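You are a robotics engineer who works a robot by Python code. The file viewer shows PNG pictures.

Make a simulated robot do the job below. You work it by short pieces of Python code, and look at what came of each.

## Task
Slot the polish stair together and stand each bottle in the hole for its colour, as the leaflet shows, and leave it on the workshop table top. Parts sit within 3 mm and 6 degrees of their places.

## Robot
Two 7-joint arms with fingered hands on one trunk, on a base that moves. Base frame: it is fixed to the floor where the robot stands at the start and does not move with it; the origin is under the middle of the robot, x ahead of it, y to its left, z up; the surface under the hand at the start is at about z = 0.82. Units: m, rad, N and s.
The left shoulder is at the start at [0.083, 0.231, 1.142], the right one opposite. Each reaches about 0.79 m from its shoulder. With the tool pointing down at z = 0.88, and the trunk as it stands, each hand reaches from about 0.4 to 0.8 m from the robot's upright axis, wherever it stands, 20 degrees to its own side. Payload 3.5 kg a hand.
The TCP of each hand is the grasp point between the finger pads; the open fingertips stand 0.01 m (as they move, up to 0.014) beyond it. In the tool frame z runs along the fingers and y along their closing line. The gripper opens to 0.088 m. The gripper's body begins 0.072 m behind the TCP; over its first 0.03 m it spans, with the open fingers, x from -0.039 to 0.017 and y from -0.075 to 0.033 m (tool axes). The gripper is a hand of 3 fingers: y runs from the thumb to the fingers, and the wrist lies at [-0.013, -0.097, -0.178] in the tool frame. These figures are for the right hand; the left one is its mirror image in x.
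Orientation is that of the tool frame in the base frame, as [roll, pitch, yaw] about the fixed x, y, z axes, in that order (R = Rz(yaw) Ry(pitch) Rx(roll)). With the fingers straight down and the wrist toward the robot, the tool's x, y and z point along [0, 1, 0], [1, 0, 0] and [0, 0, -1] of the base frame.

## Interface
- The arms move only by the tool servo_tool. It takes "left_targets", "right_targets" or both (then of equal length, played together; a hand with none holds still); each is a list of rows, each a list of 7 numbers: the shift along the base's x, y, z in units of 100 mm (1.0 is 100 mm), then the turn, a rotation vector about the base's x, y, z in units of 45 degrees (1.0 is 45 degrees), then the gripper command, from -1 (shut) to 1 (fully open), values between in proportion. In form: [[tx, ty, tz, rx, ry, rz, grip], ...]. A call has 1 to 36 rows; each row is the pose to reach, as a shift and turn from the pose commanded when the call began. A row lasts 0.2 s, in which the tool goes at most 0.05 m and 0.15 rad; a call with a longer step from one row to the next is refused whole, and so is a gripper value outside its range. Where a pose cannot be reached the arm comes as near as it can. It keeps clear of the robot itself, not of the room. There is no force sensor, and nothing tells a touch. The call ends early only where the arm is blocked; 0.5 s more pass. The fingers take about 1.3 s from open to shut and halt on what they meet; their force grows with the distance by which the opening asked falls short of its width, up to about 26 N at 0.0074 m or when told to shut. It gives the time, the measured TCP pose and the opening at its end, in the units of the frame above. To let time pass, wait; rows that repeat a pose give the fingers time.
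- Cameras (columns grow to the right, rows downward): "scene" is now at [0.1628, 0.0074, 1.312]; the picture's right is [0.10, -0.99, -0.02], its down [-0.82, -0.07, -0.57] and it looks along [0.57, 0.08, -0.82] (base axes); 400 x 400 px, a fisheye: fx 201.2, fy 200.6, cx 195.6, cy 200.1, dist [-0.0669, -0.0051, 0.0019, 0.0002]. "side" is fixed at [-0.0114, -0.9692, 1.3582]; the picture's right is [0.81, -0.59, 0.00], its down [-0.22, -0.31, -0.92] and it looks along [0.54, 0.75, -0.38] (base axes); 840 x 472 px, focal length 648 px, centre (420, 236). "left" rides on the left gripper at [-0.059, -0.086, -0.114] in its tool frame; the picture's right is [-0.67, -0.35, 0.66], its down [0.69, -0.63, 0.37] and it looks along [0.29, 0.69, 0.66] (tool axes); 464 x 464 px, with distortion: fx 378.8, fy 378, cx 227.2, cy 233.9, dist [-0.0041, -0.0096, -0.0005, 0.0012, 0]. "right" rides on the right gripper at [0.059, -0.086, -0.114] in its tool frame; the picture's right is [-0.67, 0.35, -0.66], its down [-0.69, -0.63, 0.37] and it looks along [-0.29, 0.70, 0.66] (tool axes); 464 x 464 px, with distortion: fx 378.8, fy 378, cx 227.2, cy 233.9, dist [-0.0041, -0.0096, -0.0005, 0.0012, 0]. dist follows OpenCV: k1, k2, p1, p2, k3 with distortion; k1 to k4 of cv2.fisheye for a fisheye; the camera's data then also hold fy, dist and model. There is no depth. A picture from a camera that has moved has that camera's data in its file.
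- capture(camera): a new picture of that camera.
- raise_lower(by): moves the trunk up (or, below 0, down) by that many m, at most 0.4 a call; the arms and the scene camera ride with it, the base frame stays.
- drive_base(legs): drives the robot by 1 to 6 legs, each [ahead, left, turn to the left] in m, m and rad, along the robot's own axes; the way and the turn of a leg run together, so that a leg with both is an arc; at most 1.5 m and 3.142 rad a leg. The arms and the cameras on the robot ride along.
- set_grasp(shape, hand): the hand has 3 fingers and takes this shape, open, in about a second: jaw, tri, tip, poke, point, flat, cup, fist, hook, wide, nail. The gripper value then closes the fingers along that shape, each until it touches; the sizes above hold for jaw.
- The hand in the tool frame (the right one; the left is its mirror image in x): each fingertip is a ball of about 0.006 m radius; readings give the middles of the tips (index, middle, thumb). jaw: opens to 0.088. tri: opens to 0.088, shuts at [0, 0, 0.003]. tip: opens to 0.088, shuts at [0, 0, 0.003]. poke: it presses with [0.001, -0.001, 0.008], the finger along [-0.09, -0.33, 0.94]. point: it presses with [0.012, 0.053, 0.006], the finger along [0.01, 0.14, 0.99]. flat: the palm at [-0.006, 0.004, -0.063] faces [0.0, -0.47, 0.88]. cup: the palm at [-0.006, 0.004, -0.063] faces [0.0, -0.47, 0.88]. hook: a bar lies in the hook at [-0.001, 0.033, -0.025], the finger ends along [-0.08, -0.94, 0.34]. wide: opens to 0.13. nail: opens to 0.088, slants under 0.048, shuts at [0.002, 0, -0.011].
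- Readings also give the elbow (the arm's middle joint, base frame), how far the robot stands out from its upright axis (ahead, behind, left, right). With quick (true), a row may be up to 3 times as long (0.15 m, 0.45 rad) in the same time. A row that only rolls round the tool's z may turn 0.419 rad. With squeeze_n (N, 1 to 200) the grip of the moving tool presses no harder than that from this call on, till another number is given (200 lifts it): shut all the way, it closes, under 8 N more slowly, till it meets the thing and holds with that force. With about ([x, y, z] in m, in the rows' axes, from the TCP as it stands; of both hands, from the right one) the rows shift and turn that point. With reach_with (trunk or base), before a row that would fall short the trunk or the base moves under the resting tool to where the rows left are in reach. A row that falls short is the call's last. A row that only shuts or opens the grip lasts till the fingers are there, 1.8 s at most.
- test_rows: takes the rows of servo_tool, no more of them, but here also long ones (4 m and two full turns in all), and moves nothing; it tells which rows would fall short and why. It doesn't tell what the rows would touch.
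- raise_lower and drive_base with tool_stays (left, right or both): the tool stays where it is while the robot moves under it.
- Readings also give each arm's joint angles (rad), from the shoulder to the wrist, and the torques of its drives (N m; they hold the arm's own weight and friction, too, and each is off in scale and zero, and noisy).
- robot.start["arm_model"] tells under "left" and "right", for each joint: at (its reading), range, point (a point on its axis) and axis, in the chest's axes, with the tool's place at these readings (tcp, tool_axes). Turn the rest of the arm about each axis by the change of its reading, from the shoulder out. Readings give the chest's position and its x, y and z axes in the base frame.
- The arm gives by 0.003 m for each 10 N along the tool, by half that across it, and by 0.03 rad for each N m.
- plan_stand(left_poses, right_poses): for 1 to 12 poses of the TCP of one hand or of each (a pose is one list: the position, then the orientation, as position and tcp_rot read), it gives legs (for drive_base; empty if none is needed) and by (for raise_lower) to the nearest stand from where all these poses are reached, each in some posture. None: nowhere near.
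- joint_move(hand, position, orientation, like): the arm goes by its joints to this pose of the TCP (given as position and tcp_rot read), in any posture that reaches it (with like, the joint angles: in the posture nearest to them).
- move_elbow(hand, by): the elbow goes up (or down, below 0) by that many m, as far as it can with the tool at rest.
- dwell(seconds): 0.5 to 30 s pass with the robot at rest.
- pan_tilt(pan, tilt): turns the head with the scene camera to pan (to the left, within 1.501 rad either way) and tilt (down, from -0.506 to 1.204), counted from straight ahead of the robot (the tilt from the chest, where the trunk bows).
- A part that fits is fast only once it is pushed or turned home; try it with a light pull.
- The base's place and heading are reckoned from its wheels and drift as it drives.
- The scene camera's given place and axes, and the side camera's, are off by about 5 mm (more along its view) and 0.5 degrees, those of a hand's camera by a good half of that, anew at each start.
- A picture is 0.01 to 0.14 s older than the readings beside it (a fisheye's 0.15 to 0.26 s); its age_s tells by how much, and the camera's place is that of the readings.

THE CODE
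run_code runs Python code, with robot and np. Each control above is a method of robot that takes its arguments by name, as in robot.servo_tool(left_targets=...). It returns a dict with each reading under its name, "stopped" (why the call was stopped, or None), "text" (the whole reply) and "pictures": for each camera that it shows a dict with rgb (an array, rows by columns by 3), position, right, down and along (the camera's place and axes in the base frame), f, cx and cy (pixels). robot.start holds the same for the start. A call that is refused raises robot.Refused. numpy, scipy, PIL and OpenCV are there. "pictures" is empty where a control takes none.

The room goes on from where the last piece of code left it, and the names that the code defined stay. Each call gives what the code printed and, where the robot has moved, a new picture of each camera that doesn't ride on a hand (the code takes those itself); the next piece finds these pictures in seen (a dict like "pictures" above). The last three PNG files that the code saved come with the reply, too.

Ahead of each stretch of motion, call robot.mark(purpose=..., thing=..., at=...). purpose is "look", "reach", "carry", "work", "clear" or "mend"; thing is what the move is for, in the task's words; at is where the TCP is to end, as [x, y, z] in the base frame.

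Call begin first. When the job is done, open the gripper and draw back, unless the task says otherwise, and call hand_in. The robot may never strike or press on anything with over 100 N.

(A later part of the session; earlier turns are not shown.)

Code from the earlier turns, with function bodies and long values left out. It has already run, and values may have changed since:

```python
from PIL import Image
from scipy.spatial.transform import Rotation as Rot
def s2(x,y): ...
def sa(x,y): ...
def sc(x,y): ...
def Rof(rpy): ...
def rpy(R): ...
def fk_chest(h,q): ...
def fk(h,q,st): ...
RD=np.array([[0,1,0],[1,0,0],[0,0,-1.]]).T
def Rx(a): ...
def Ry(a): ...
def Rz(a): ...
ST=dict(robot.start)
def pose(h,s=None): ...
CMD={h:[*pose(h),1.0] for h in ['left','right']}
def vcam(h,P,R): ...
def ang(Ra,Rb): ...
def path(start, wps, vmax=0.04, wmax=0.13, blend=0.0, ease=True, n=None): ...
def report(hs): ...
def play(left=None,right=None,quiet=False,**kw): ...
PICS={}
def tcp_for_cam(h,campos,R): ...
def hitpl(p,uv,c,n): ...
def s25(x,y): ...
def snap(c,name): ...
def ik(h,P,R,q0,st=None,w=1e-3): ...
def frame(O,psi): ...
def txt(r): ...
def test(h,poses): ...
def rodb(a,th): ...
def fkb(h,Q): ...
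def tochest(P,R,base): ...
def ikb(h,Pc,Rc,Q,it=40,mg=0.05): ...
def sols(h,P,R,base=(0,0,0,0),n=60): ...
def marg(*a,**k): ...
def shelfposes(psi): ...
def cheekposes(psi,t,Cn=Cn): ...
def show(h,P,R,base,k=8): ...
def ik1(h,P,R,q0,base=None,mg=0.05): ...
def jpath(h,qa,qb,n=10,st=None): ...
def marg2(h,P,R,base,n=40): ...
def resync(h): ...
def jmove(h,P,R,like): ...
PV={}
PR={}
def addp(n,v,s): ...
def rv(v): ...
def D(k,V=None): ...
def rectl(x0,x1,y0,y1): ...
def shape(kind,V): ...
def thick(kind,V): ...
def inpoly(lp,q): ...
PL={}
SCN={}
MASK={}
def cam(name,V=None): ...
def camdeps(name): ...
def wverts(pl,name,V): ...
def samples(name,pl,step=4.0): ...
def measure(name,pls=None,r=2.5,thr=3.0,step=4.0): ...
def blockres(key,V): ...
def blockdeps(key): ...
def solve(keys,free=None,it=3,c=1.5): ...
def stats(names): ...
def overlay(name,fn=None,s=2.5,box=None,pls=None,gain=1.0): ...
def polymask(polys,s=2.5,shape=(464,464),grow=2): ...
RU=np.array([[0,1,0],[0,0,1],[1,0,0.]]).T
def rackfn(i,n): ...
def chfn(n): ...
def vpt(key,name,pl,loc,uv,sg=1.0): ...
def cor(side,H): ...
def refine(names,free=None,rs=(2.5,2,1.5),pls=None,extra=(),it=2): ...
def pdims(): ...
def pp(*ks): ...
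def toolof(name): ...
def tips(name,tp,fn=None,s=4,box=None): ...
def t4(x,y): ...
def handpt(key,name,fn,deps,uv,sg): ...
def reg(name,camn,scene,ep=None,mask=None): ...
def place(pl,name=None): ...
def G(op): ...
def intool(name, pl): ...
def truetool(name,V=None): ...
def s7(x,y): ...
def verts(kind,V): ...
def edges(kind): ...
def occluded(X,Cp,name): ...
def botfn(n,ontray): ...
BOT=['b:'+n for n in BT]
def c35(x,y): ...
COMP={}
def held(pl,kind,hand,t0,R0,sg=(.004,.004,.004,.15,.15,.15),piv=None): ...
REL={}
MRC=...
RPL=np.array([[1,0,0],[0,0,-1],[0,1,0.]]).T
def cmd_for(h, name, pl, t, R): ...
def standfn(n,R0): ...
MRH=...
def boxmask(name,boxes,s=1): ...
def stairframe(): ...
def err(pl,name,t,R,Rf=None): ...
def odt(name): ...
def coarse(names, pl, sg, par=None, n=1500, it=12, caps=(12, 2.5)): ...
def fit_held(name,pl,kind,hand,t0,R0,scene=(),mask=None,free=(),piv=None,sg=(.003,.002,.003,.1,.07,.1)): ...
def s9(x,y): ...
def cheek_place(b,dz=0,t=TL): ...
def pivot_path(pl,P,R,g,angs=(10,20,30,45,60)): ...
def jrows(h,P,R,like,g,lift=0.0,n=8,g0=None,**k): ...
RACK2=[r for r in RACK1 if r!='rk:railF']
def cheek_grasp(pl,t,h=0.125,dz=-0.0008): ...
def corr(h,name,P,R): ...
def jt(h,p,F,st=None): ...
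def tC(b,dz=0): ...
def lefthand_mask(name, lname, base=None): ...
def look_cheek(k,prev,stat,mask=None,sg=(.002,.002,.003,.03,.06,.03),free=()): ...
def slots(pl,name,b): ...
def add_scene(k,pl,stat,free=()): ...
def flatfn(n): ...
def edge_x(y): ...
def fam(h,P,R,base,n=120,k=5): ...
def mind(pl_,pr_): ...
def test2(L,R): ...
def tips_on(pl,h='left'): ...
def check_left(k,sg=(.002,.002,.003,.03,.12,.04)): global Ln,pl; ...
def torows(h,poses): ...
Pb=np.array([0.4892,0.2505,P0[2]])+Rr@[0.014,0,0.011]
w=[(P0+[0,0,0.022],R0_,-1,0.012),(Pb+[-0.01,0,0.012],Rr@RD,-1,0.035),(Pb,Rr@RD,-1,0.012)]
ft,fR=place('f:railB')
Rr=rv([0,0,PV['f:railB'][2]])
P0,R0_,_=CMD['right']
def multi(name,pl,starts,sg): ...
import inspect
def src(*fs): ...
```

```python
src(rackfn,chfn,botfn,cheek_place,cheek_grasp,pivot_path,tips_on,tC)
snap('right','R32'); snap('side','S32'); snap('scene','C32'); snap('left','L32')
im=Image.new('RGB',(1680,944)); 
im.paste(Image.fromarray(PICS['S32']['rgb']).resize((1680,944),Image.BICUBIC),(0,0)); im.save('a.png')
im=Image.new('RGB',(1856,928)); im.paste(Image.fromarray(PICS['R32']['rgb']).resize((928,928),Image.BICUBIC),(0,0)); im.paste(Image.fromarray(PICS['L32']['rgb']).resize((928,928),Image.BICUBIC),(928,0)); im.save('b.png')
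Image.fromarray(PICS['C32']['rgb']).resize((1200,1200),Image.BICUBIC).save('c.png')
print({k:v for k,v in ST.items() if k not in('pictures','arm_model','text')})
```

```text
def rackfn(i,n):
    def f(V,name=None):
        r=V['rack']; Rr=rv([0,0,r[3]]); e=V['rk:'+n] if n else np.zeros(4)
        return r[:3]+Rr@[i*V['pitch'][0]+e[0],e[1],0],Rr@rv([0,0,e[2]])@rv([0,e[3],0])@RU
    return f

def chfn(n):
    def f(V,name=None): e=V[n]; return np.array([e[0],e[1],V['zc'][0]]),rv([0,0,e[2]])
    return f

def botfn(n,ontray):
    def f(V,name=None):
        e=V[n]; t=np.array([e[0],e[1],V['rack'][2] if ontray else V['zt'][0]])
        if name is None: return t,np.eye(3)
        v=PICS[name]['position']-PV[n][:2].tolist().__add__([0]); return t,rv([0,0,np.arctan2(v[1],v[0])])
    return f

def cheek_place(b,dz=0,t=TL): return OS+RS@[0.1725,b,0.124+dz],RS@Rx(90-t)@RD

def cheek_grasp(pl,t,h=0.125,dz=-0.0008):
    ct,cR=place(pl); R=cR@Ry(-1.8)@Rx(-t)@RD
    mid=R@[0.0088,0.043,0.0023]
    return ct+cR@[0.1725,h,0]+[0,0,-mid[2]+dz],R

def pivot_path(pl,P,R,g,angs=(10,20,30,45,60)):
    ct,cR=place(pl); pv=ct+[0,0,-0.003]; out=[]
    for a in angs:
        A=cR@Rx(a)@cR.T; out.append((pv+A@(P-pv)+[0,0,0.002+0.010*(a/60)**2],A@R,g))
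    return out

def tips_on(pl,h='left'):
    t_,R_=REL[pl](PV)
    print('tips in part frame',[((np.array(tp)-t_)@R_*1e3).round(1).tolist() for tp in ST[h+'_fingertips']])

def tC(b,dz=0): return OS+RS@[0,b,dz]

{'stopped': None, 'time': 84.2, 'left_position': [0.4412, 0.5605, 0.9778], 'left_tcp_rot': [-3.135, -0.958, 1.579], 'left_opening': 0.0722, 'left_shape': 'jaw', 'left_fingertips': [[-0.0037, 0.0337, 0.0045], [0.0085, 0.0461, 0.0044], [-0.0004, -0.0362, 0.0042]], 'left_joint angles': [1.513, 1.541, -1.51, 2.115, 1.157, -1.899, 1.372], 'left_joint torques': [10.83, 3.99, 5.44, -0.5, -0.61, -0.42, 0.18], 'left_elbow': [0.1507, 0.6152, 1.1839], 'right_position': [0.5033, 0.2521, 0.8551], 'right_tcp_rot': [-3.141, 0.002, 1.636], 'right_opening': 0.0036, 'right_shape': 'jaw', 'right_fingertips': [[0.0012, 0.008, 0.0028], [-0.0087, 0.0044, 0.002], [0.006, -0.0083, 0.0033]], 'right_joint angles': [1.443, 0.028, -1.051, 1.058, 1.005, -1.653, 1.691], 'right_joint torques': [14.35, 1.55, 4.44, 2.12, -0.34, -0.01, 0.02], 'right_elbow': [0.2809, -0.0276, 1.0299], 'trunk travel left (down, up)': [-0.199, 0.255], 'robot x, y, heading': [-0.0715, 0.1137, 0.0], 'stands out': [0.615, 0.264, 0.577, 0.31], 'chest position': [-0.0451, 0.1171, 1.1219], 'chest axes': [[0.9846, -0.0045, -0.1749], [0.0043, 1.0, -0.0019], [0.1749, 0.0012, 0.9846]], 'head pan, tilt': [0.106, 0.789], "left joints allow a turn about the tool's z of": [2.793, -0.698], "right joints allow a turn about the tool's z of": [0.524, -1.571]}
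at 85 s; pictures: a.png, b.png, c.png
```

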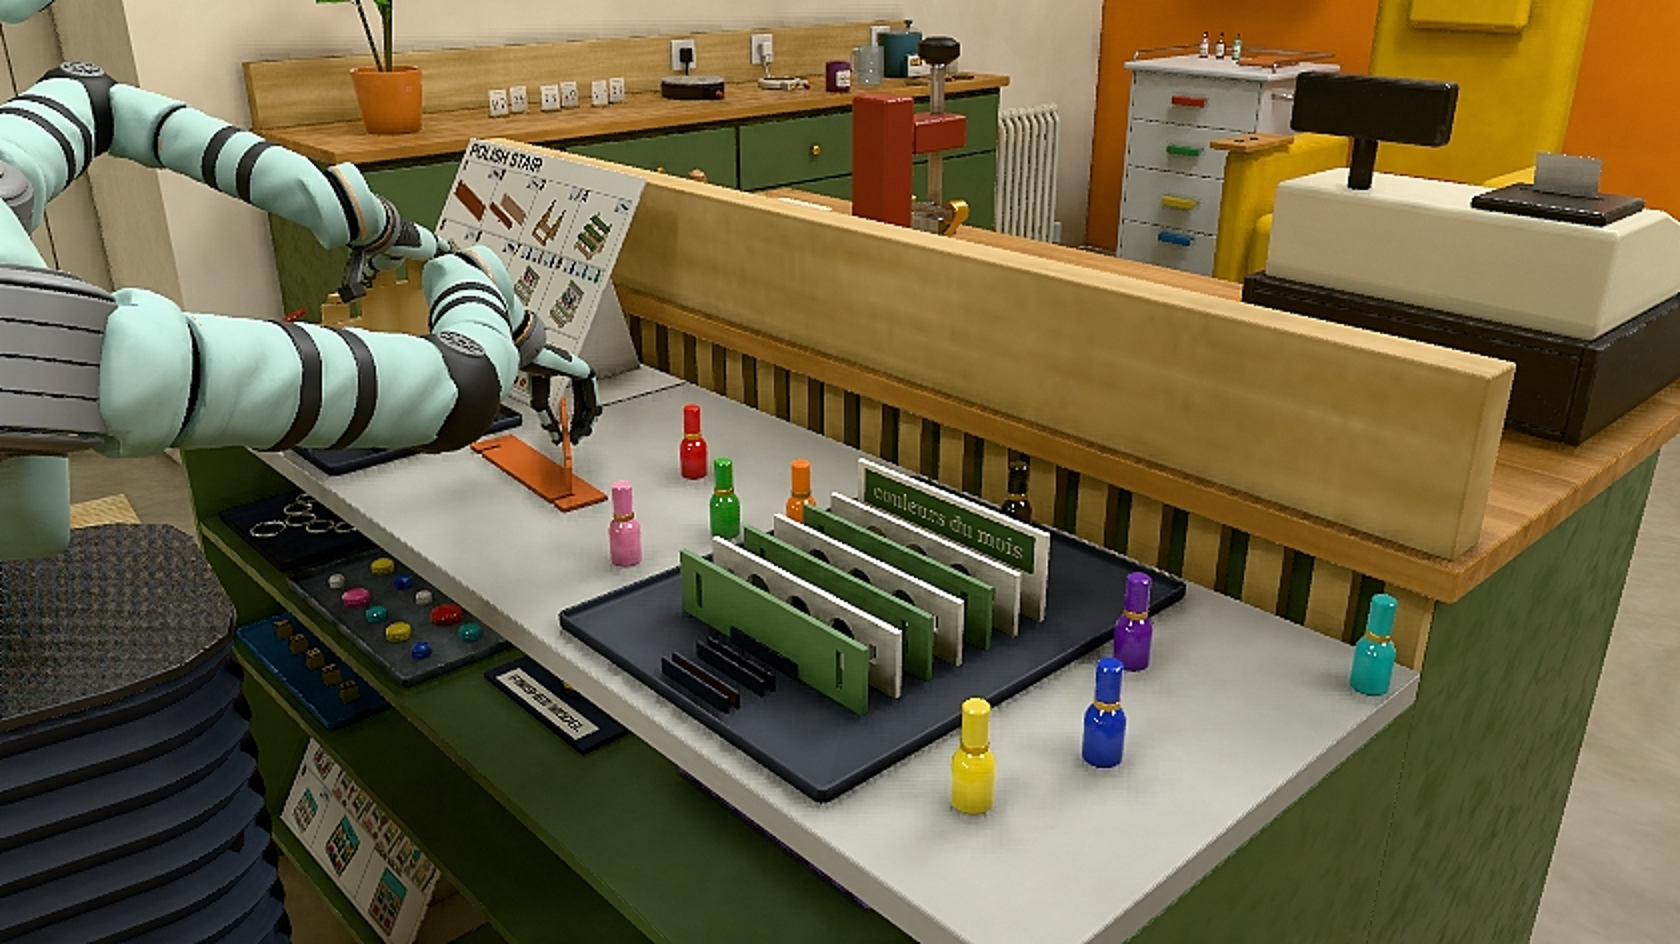

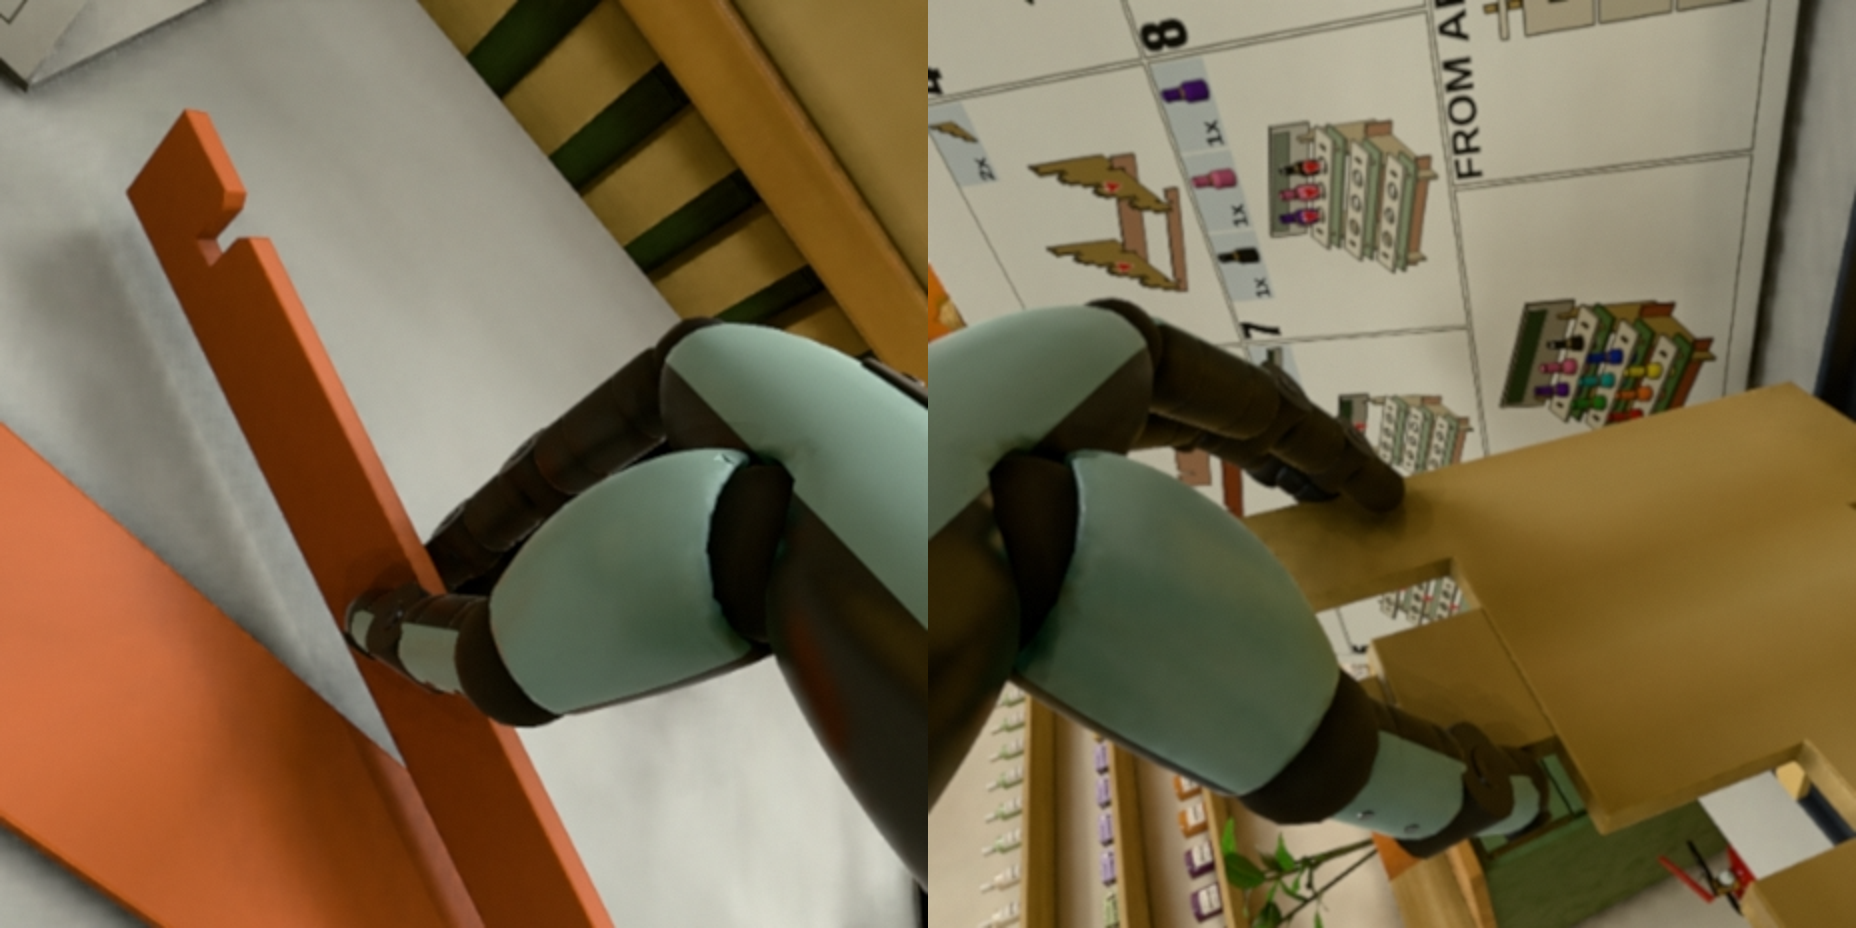

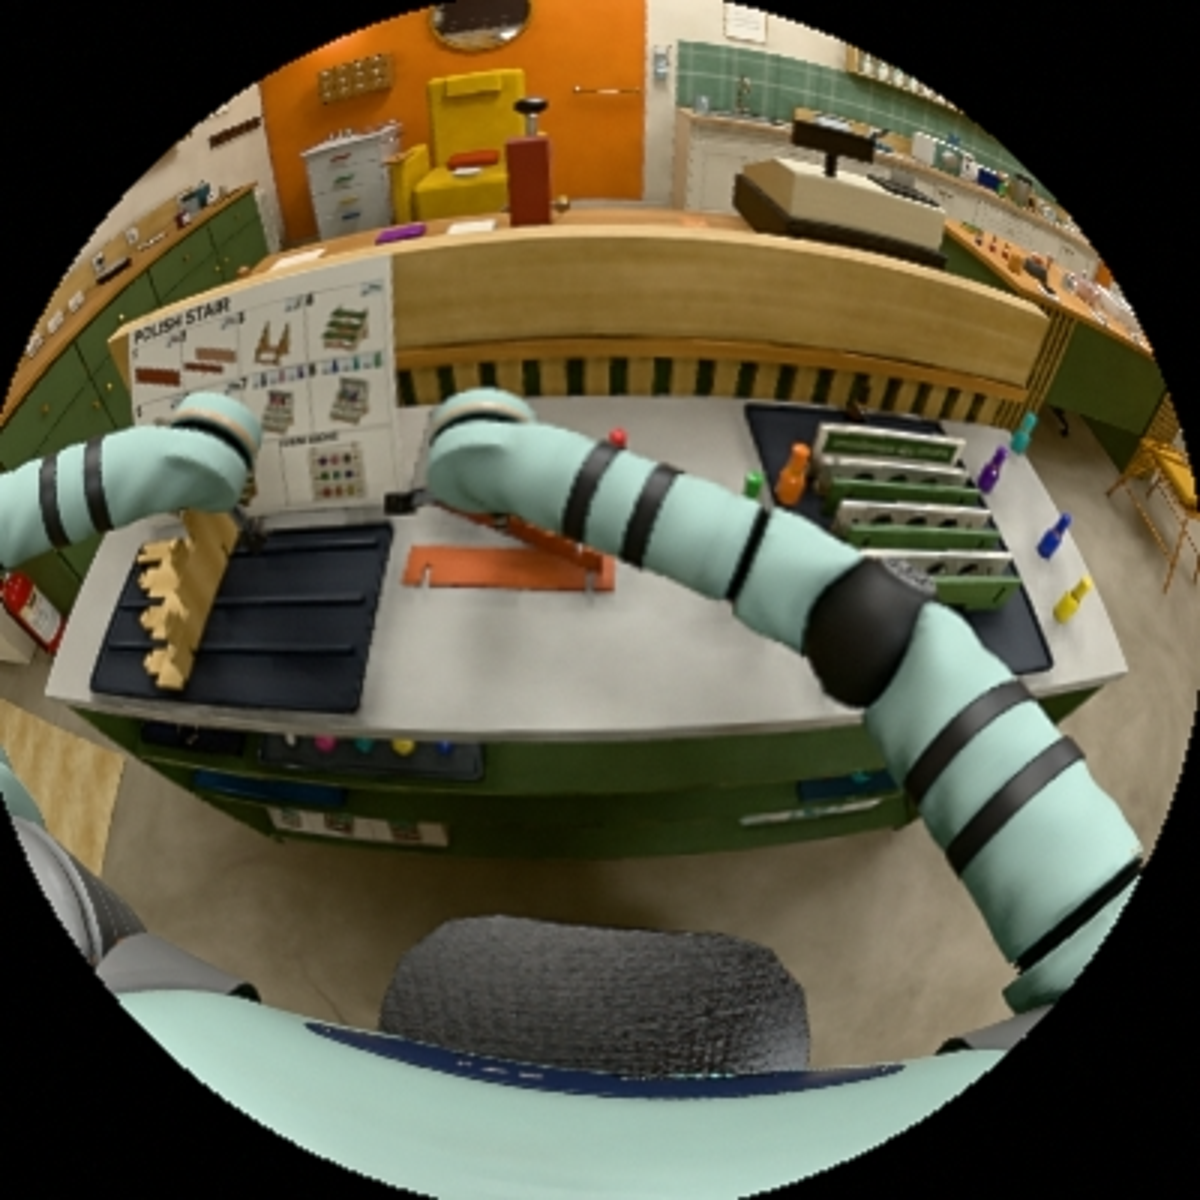

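```python
fit_held('R32','h:rf32','railF','right',*REL['h:rf31'](PV),['f:railB'],MRH,free=('f:railB',))
t_,R_=place('h:rf32','R32'); print(t_, np.degrees(Rot.from_matrix(R_@RU.T).as_rotvec()).round(2))
print(REL['h:rf32'](PV)); tips_on('h:rf32','right'); print(PV['f:railB'], place('f:railB'))
overlay('R32','a.png',s=2)
yawF=np.degrees(PV['f:railB'][2])
Pt,Rt=cmd_for('right','R32','h:rf32',np.array([0.526,0.2525,PV['zt'][0]+0.0003]),Rz(yawF-6)@RU)
print(Pt,np.degrees(Rot.from_matrix(Rt@RD.T).as_rotvec()))
g=CMD['right'][2]
pp_=path(CMD['right'],[(Pt+[0,0,0.008],Rt,g),(Pt,Rt,g,0.004)],blend=0.4)
print(len(pp_)); test('right',pp_)
```

```text
coarse 0.07
R32 n 262 med px 0.10 in1 1.00 pic mm [0. 0. 0.] deg [0. 0. 0.]
R32 n 311 med px 0.13 in1 0.94 pic mm [-1.38  0.76  1.38] deg [ 0.02  0.04 -0.  ]
h:rf32 mm [-0.59  0.38 -0.14] deg [3.47 1.24 0.19]
[0.5051 0.2544 0.8293] [  0.16   4.66 -22.73]
(array([0.003 , 0.0007, 0.0231]), array([[ 0.8951, -0.0278, -0.4449],
       [ 0.4457,  0.0766,  0.8919],
       [ 0.0093, -0.9967,  0.081 ]]))
tips in part frame [[1.5, 20.9, 5.6], [-9.0, 21.7, 6.8], [-1.5, 19.0, -11.0]]
[0.4888 0.2538 0.0786] (array([0.4888, 0.2538, 0.8242]), array([[-0.0785, -0.9969,  0.    ],
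       [ 0.9969, -0.0785,  0.    ],
       [ 0.    ,  0.    ,  1.    ]]))
[0.5234 0.2487 0.8457] [-0.3622 -4.6521 24.7259]
7
every row is in reach
at 85 s; pictures: scene, side, a.png
```

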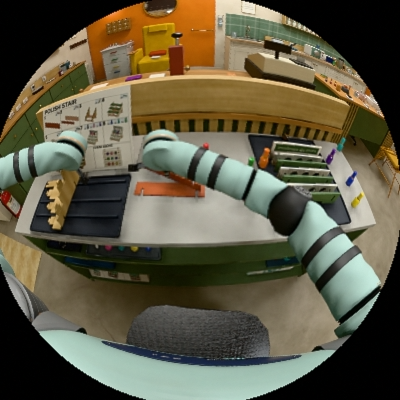

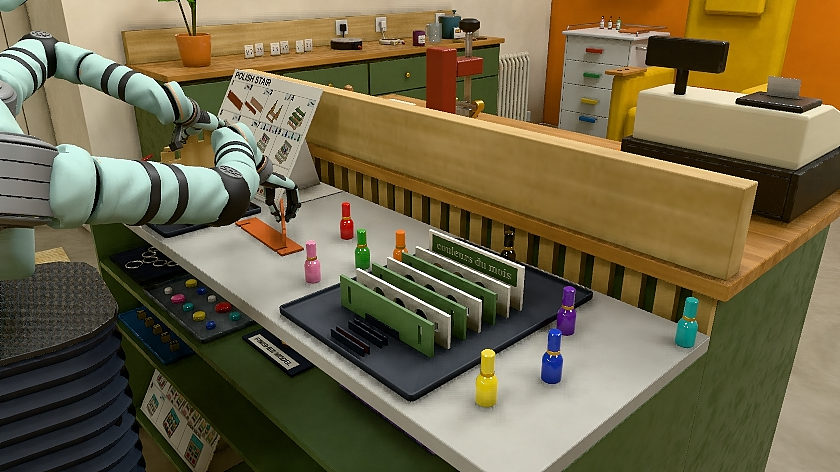

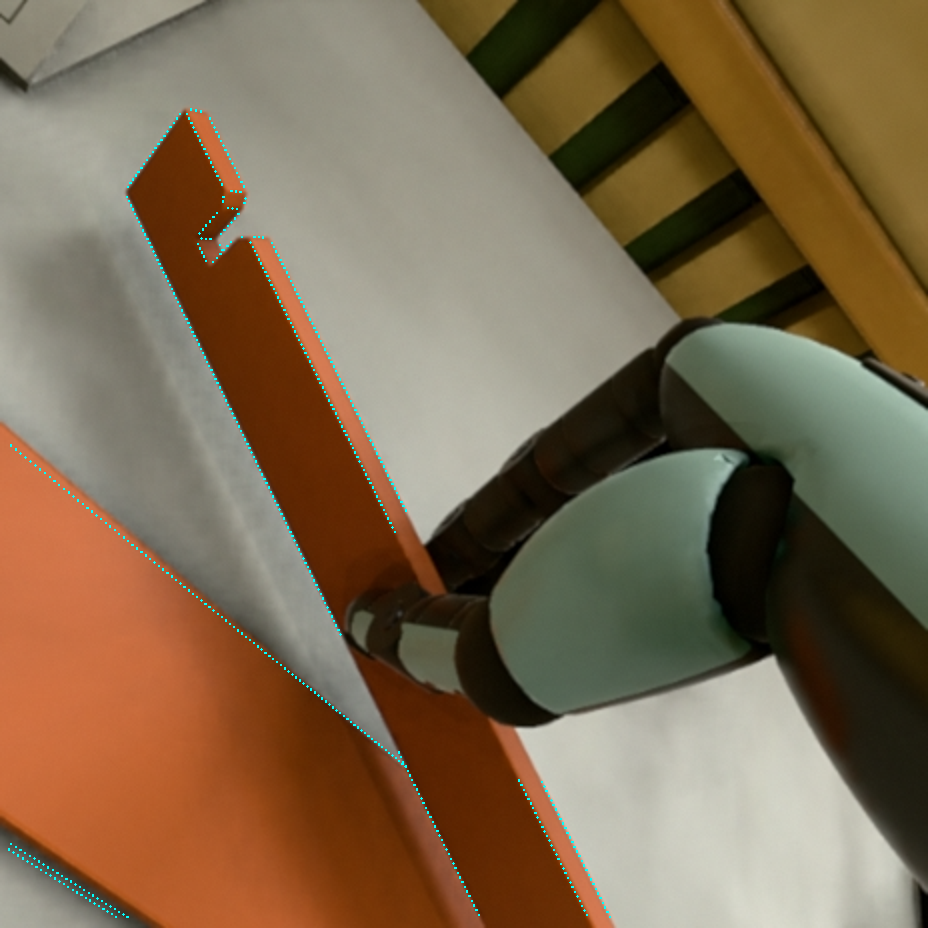

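```python
PV['f:railB'][:]=[0.489,0.2505,0.055]; PV['pic:R32'][:]=0
print(PR['f:railB'])
reg('S32','side',['f:railB','h:rf32']+BOT); COMP['S32']={'right':'R32'}; MASK['S32']=polymask([[(255,165),(300,165),(305,225),(268,225)],[(0,140),(260,120),(255,228),(0,230)]],s=1,shape=(472,840))
reg('C32','scene',['f:railB']+RACK2[:2]); COMP['C32']={'right':'R32'}; MASK['C32']=polymask([[(380,380),(620,400),(1200,800),(1200,1100),(600,565),(380,530)]],s=3,shape=(400,400))
refine(['S32'],free=lambda n:n in('f:railB',),rs=(4,3,2),pls=['f:railB']); print(PV['f:railB'])
refine(['R32','S32','C32'],free=lambda n:n in('f:railB','h:rf32','pic:R32','pic:C32'),rs=(4,3,2,1.5)); print(PV['f:railB'])
t_,R_=place('h:rf32','R32'); print(t_, np.degrees(Rot.from_matrix(R_@RU.T).as_rotvec()).round(2)); tips_on('h:rf32','right')
im=Image.new('RGB',(1800,930)); im.paste(overlay('R32',s=2),(0,0)); im.paste(overlay('S32',s=8,box=(220,180,325,265)),(930,0)); im.paste(overlay('C32',s=8,box=(120,172,225,203)),(930,680)); im.save('a.png')
```

```text
(array([0.487, 0.252, 0.075]), array([0.02, 0.02, 0.1 ]))
S32 n 39 med px 0.10 in1 1.00 pic mm [0. 0. 0.] deg [0. 0. 0.]
[0.4898 0.2506 0.0534]
R32 n 335 med px 0.18 in1 0.99 pic mm [-1.38  0.42  0.67] deg [ 0.01  0.03 -0.01]
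S32 n 153 med px 0.19 in1 0.97 pic mm [0. 0. 0.] deg [0. 0. 0.]
C32 n 92 med px 0.37 in1 0.91 pic mm [ 0.04 -0.18  0.04] deg [-0.02 -0.   -0.  ]
[0.4893 0.2509 0.0533]
[0.5037 0.2547 0.8312] [ -0.24   4.35 -23.06]
tips in part frame [[2.0, 19.7, 6.8], [-8.5, 20.4, 8.0], [-1.1, 17.9, -9.8]]
at 85 s; pictures: a.png
```

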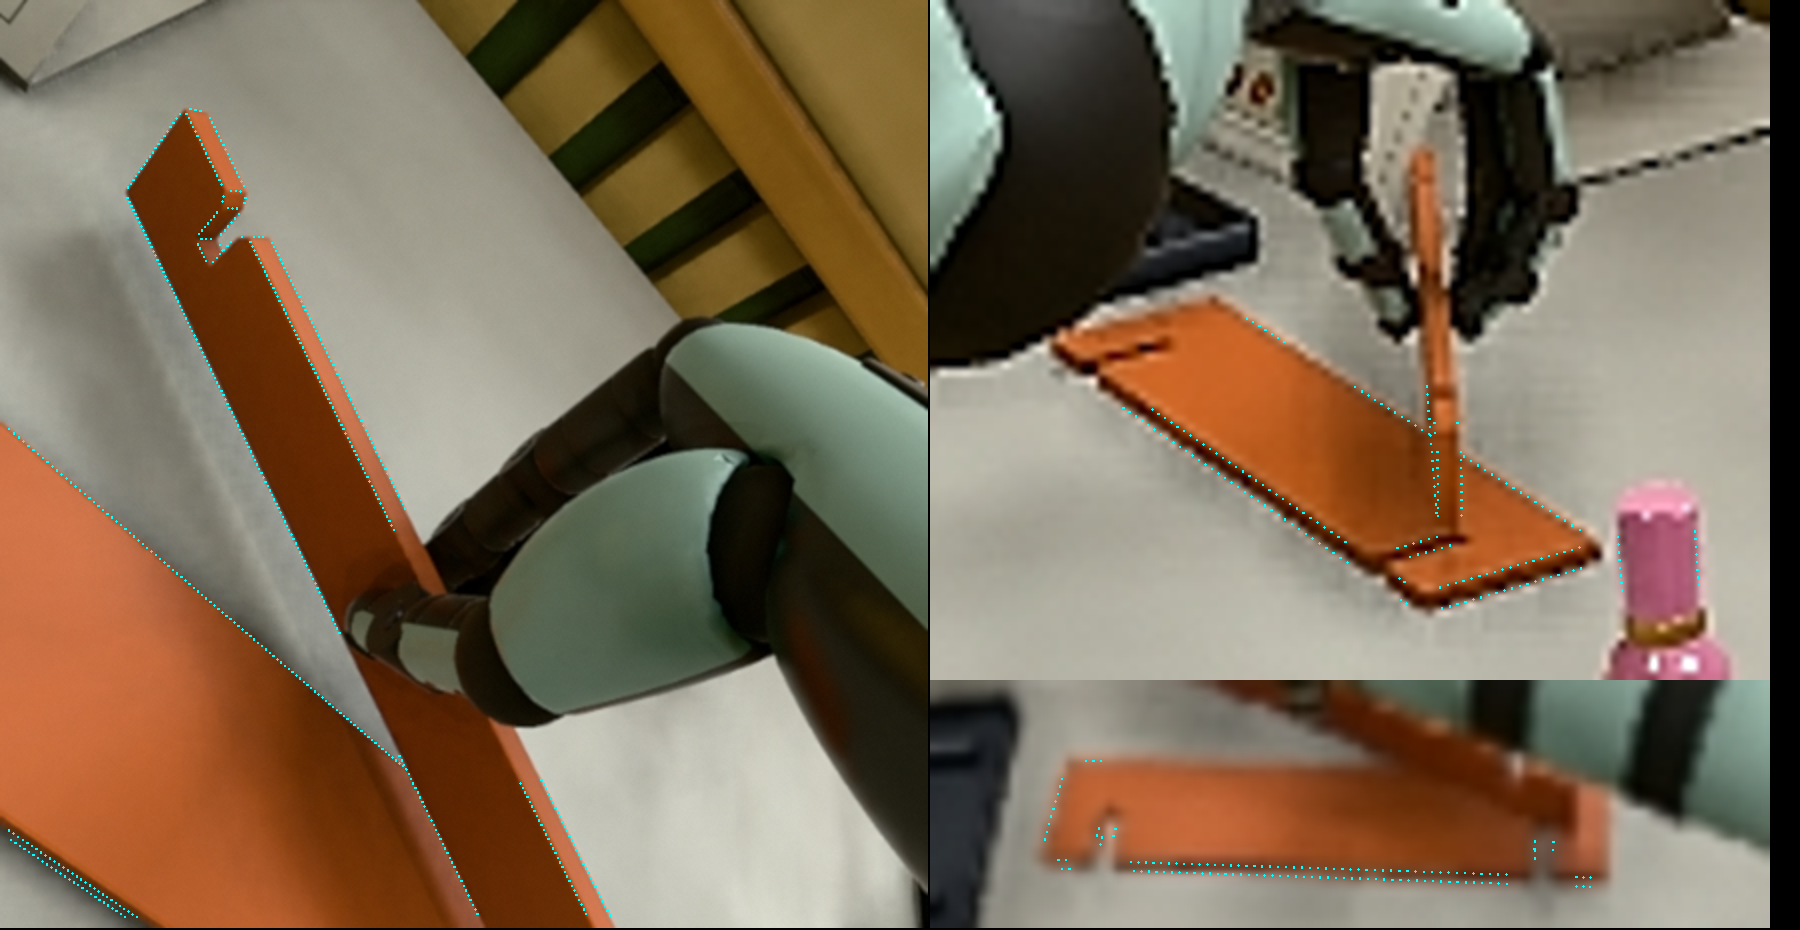

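```python
yawF=np.degrees(PV['f:railB'][2]); ZT=PV['zt'][0]
Pt,Rt=cmd_for('right','R32','h:rf32',np.array([0.526,0.2525,ZT+0.0008]),Rz(yawF-6)@RU)
g=CMD['right'][2]
pp_=path(CMD['right'],[(Pt+[0,0,0.009],Rt,g),(Pt,Rt,g,0.004)],blend=0.4)
robot.mark(purpose='mend',thing='front rail',at=[float(x) for x in Pt])
play(right=pp_)
snap('right','R33'); snap('side','S33')
fit_held('R33','h:rf33','railF','right',*REL['h:rf32'](PV),[],MRH)
reg('R33','right',['h:rf33','f:railB'],None,MRH)
reg('S33','side',['f:railB','h:rf33']+BOT); COMP['S33']={'right':'R33'}; MASK['S33']=lefthand_mask and polymask([[(262,165),(312,165),(312,218),(272,218)],[(0,140),(260,120),(255,228),(0,230)]],s=1,shape=(472,840))
refine(['R33','S33'],free=lambda n:n in('h:rf33','pic:R33'),rs=(3,2,1.5))
t_,R_=place('h:rf33','R33'); print(t_, np.degrees(Rot.from_matrix(R_@RU.T).as_rotvec()).round(2)); tips_on('h:rf33','right')
im=Image.new('RGB',(1800,930)); im.paste(overlay('R33',s=2),(0,0)); im.paste(overlay('S33',s=8,box=(225,160,333,265)),(930,0)); im.save('a.png')
```

```text
right pos [0.523  0.2484 0.8426] err mm [-2.  -0.5 -1.9] rot err deg [-0.06  0.06 -0.08] open 0.0033 q [1.405, 0.129, -1.091, 1.098, 0.942, -1.29, 1.244]
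t 86.9
coarse 0.06
R33 n 266 med px 0.15 in1 1.00 pic mm [0. 0. 0.] deg [0. 0. 0.]
h:rf33 mm [0.11 1.55 1.57] deg [-1.27 -0.36 -0.63]
R33 n 352 med px 0.15 in1 1.00 pic mm [-0.32  0.16 -0.34] deg [0.01 0.01 0.  ]
S33 n 164 med px 0.18 in1 0.98 pic mm [0. 0. 0.] deg [0. 0. 0.]
[0.5262 0.252  0.8199] [ 0.24 -1.27 -2.63]
tips in part frame [[1.2, 20.8, 5.6], [-11.1, 22.0, 5.5], [-0.9, 20.4, -10.1]]
at 87 s; pictures: scene, side, a.png
```

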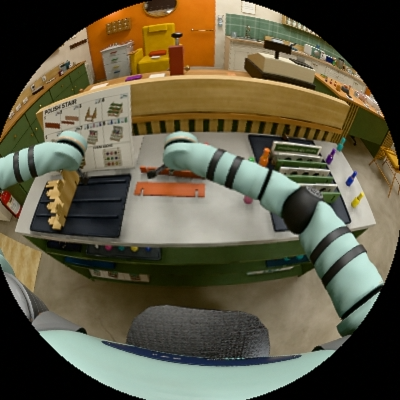

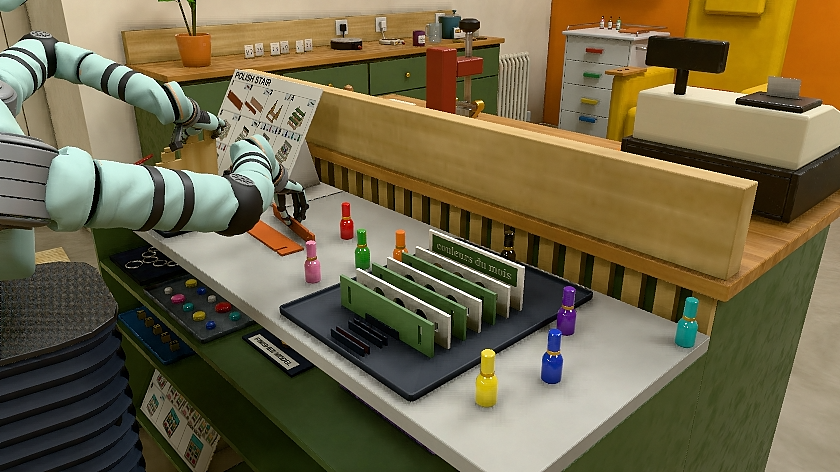

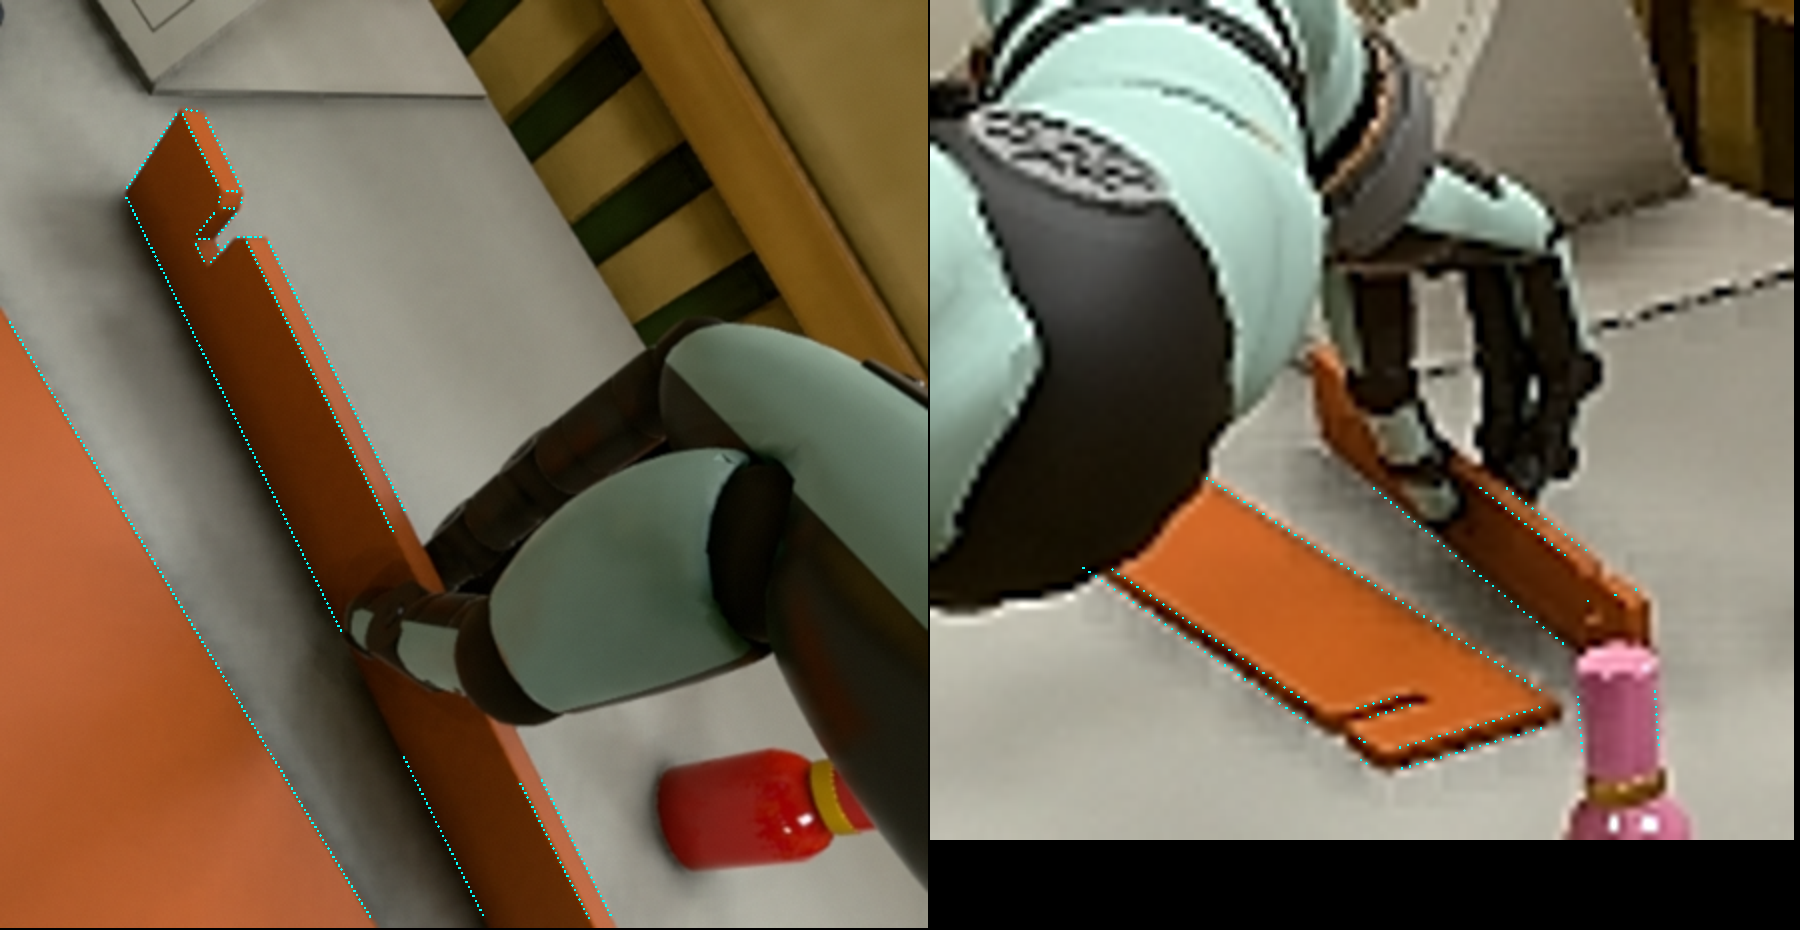

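```python
P1=np.array([0.526,0.2525,ZT+0.022]); R1=Rz(yawF+1)@RD
pp_=path(CMD['right'],[(P1,R1,G(0.009))],n=4,ease=False)
pp_=[(p,r,G(0.009)) for p,r,_ in pp_]
robot.mark(purpose='mend',thing='front rail',at=[float(x) for x in P1])
play(right=pp_)
snap('right','R34'); snap('side','S34')
addp('s:rf34',np.array([0.526,0.252,np.radians(yawF)]),(.02,.02,.3)); PL['s:rf34']=('railF',standfn('s:rf34',RU),lambda name:['s:rf34','zt'])
reg('R34','right',['s:rf34','f:railB'],None,MRH); reg('S34','side',['s:rf34','f:railB']+BOT); MASK['S34']=MASK['S33']
print(coarse(['R34','S34'],'s:rf34',(.003,.003,.1)))
refine(['R34','S34'],free=lambda n:n in('s:rf34','pic:R34'),rs=(3,2,1.5)); print(PV['s:rf34'],np.degrees(PV['s:rf34'][2]), ST['right_fingertips'])
im=Image.new('RGB',(1800,930)); im.paste(overlay('R34',s=2),(0,0)); im.paste(overlay('S34',s=8,box=(225,160,333,265)),(930,0)); im.save('a.png')
```

```text
right pos [0.5252 0.253  0.8419] err mm [-0.8  0.5 -1.3] rot err deg [ 0.01 -0.09 -0.09] open 0.0097 q [1.471, -0.009, -1.066, 0.897, 0.974, -1.504, 1.585]
t 88.1
0.17815364652192653
R34 n 329 med px 0.29 in1 0.93 pic mm [ 0.37  0.24 -0.68] deg [-0.04  0.05 -0.05]
S34 n 161 med px 0.21 in1 0.98 pic mm [0. 0. 0.] deg [0. 0. 0.]
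[ 0.5234  0.2514 -0.0786] -4.501446263390131 [[0.0052, 0.0111, 0.0026], [-0.0098, 0.0103, 0.0029], [0.0017, -0.0112, 0.0023]]
at 88 s; pictures: scene, side, a.png
```

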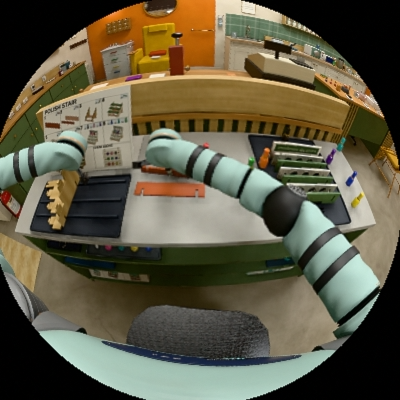

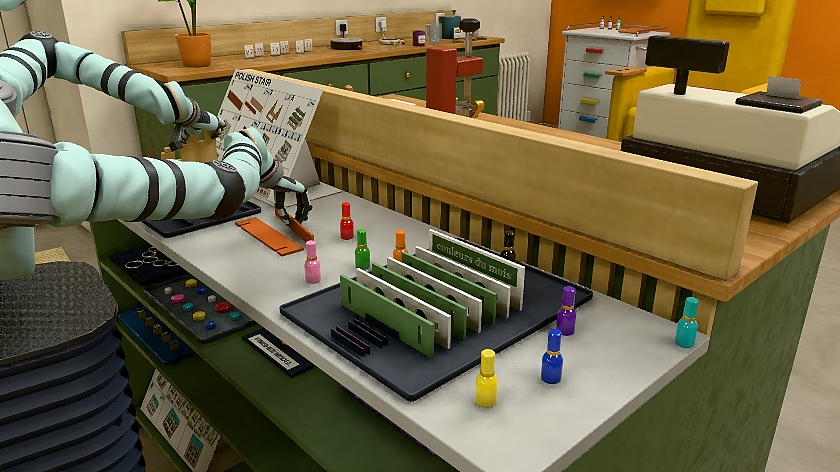

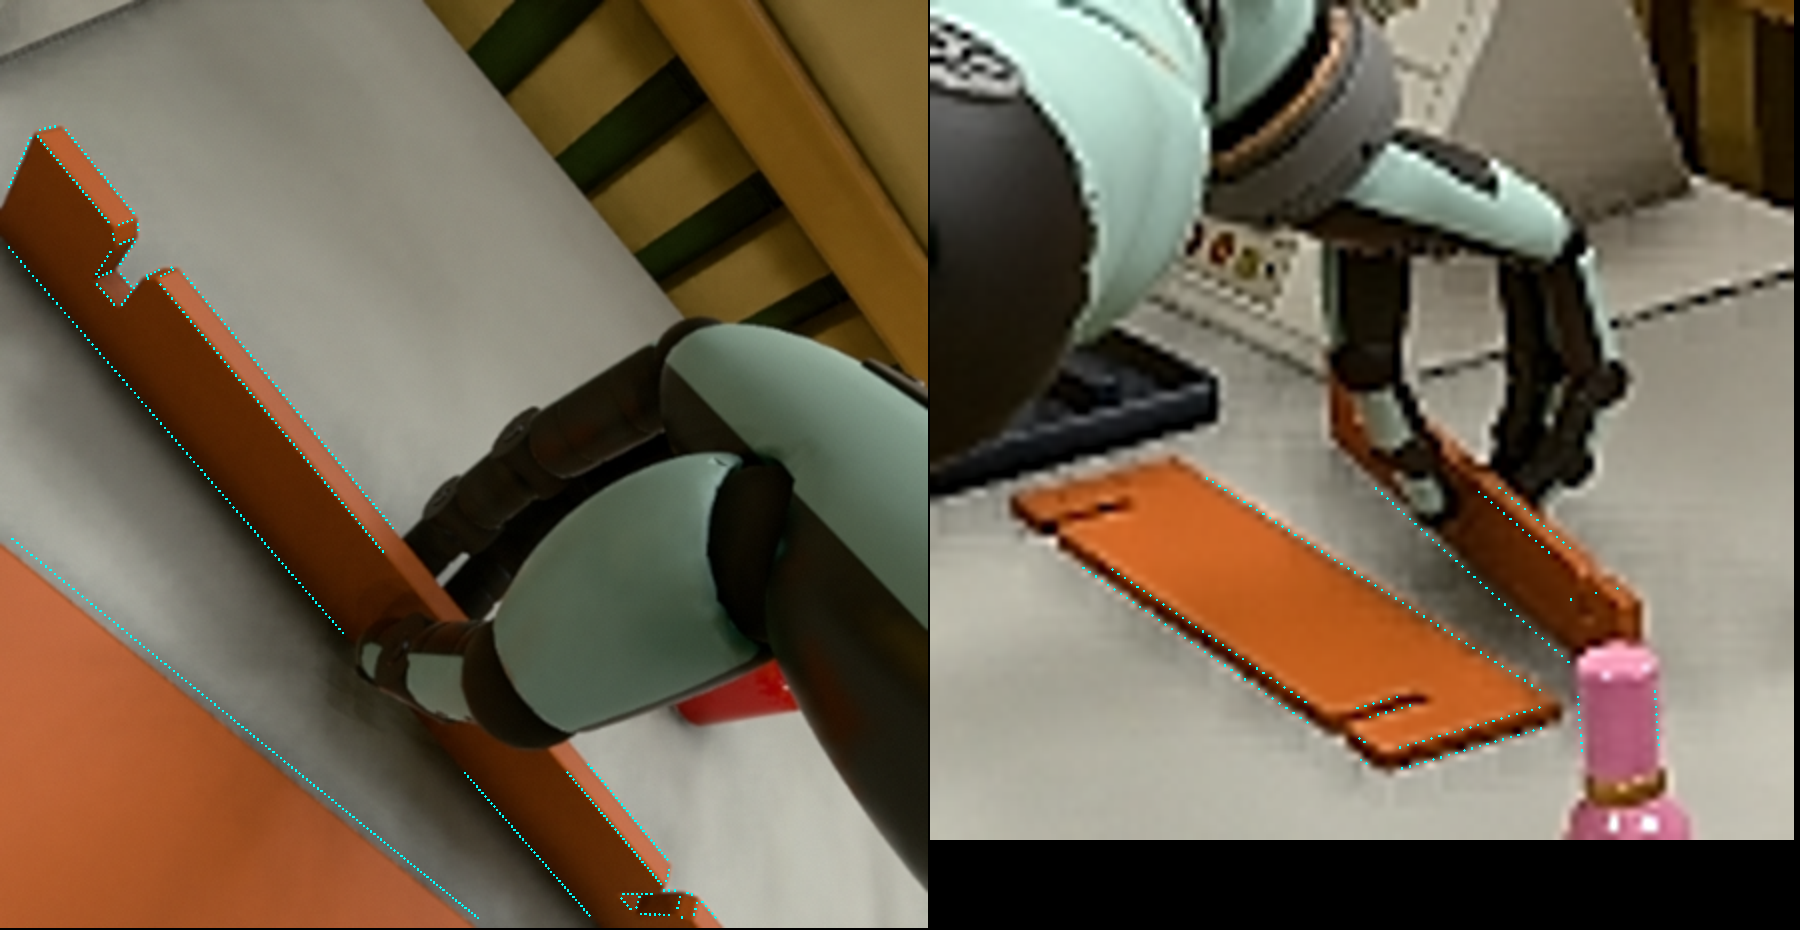

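```python
t_,R_=place('s:rf34'); Pt,Rt=truetool('R34'); print(Pt,CMD['right'][0])
R1=Rz(-4.5)@RD; P1=np.array([t_[0],t_[1]+0.001,Pt[2]]); P1,R1=corr('right','R34',P1,R1); print(P1)
robot.mark(purpose='mend',thing='front rail',at=[float(x) for x in P1])
play(right=[(P1,R1,G(0.009)),(P1,R1,G(0.0032))])
snap('right','R35')
held('h:rf35','railF','right',*intool('R34','s:rf34'))
fit_held('R35','h:rf35','railF','right',np.array([0.001,0,0.0215]),np.array([[1,0,0],[0,0,1.],[0,-1,0]]),[],MRH)
t_,R_=place('h:rf35','R35'); print(t_, np.degrees(Rot.from_matrix(R_@RU.T).as_rotvec()).round(2)); tips_on('h:rf35','right'); print(ST['right_fingertips'])
overlay('R35','a.png',s=2)
```

```text
[0.5237 0.2522 0.8429] [0.526  0.2525 0.8432]
[0.5257 0.2527 0.8432]
right pos [0.5266 0.2528 0.8417] err mm [ 0.9  0.1 -1.5] rot err deg [-0.19  0.07  0.02] open 0.0068 q [1.545, -0.045, -1.154, 0.813, 1.059, -1.555, 1.766]
t 89.8
coarse 0.15
R35 n 291 med px 0.23 in1 0.88 pic mm [0. 0. 0.] deg [0. 0. 0.]
h:rf35 mm [-2.03  0.72 -1.4 ] deg [ 5.52  0.28 -0.54]
[0.5251 0.2512 0.8223] [ 0.34  5.5  -4.1 ]
tips in part frame [[5.4, 18.7, 6.5], [-8.8, 18.8, 6.7], [1.3, 18.6, -6.7]]
[[0.0044, 0.0069, 0.002], [-0.0098, 0.0072, 0.002], [0.0002, -0.0062, 0.0008]]
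at 90 s; pictures: scene, side, a.png
```

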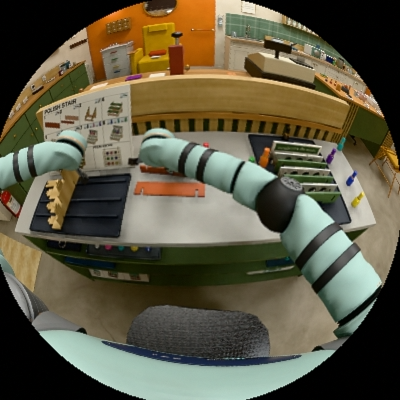

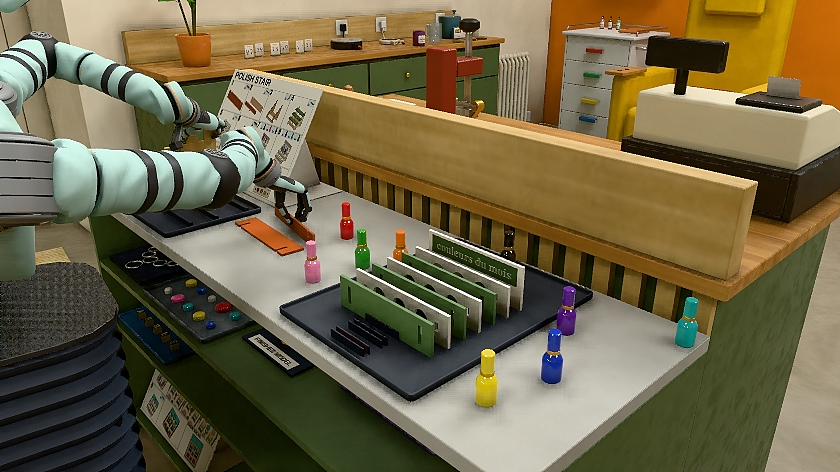

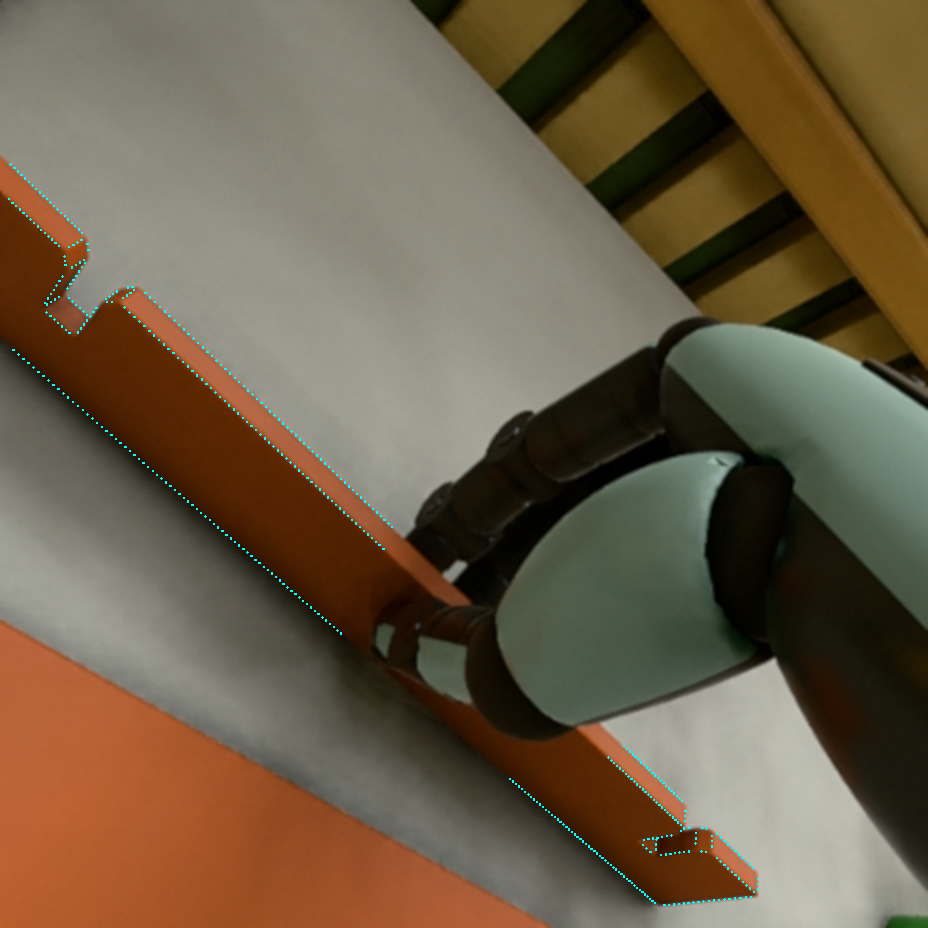

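```python
RT=Rz(7.12); eA=RT@[1,0,0]; eB=RT@[0,1,0]
E0=np.array([edge_x(0.226),0.226,ZT])
g=CMD['right'][2]
def rk(t,yaw,tilt=2.5): return cmd_for('right','R35','h:rf35',np.array(t),Rz(yaw)@Ry(tilt)@RU)
t_,R_=place('h:rf35','R35')
zz=t_[2]+0.0022
w=[(*rk([0.515,0.2515,zz+0.0005],2.5),g,0.012),(*rk([0.492,0.2509,zz],3.2),g,0.012),(*rk([0.44,0.2455,zz],7.12),g,0.02),(*rk([*(E0+eA*(0.042+0.003))[:2],zz],7.12),g,0.022)]
pp_=path(CMD['right'],w,blend=0.4); print(len(pp_),pp_[-1][0]); r=test('right',pp_)
if 'every row' in r['text']:
    robot.mark(purpose='mend',thing='back rail',at=[float(x) for x in pp_[-1][0]])
    play(right=pp_)
    snap('right','R36'); snap('side','S36'); snap('scene','C36')
    im=Image.new('RGB',(1800,930)); im.paste(Image.fromarray(PICS['R36']['rgb']).resize((928,928),Image.BICUBIC),(0,0)); im.paste(Image.fromarray(PICS['S36']['rgb']).crop((130,190,275,300)).resize((870,660),Image.BICUBIC),(930,0)); im.save('a.png')
```

```text
12 [0.3326 0.2331 0.8454]
every row is in reach
right pos [0.3332 0.2331 0.8439] err mm [ 0.6  0.  -1.5] rot err deg [-0.02  0.08  0.14] open 0.0051 q [1.295, 0.152, -1.269, 1.813, 1.197, -2.222, 2.375]
t 92.7
at 93 s; pictures: scene, side, a.png
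```

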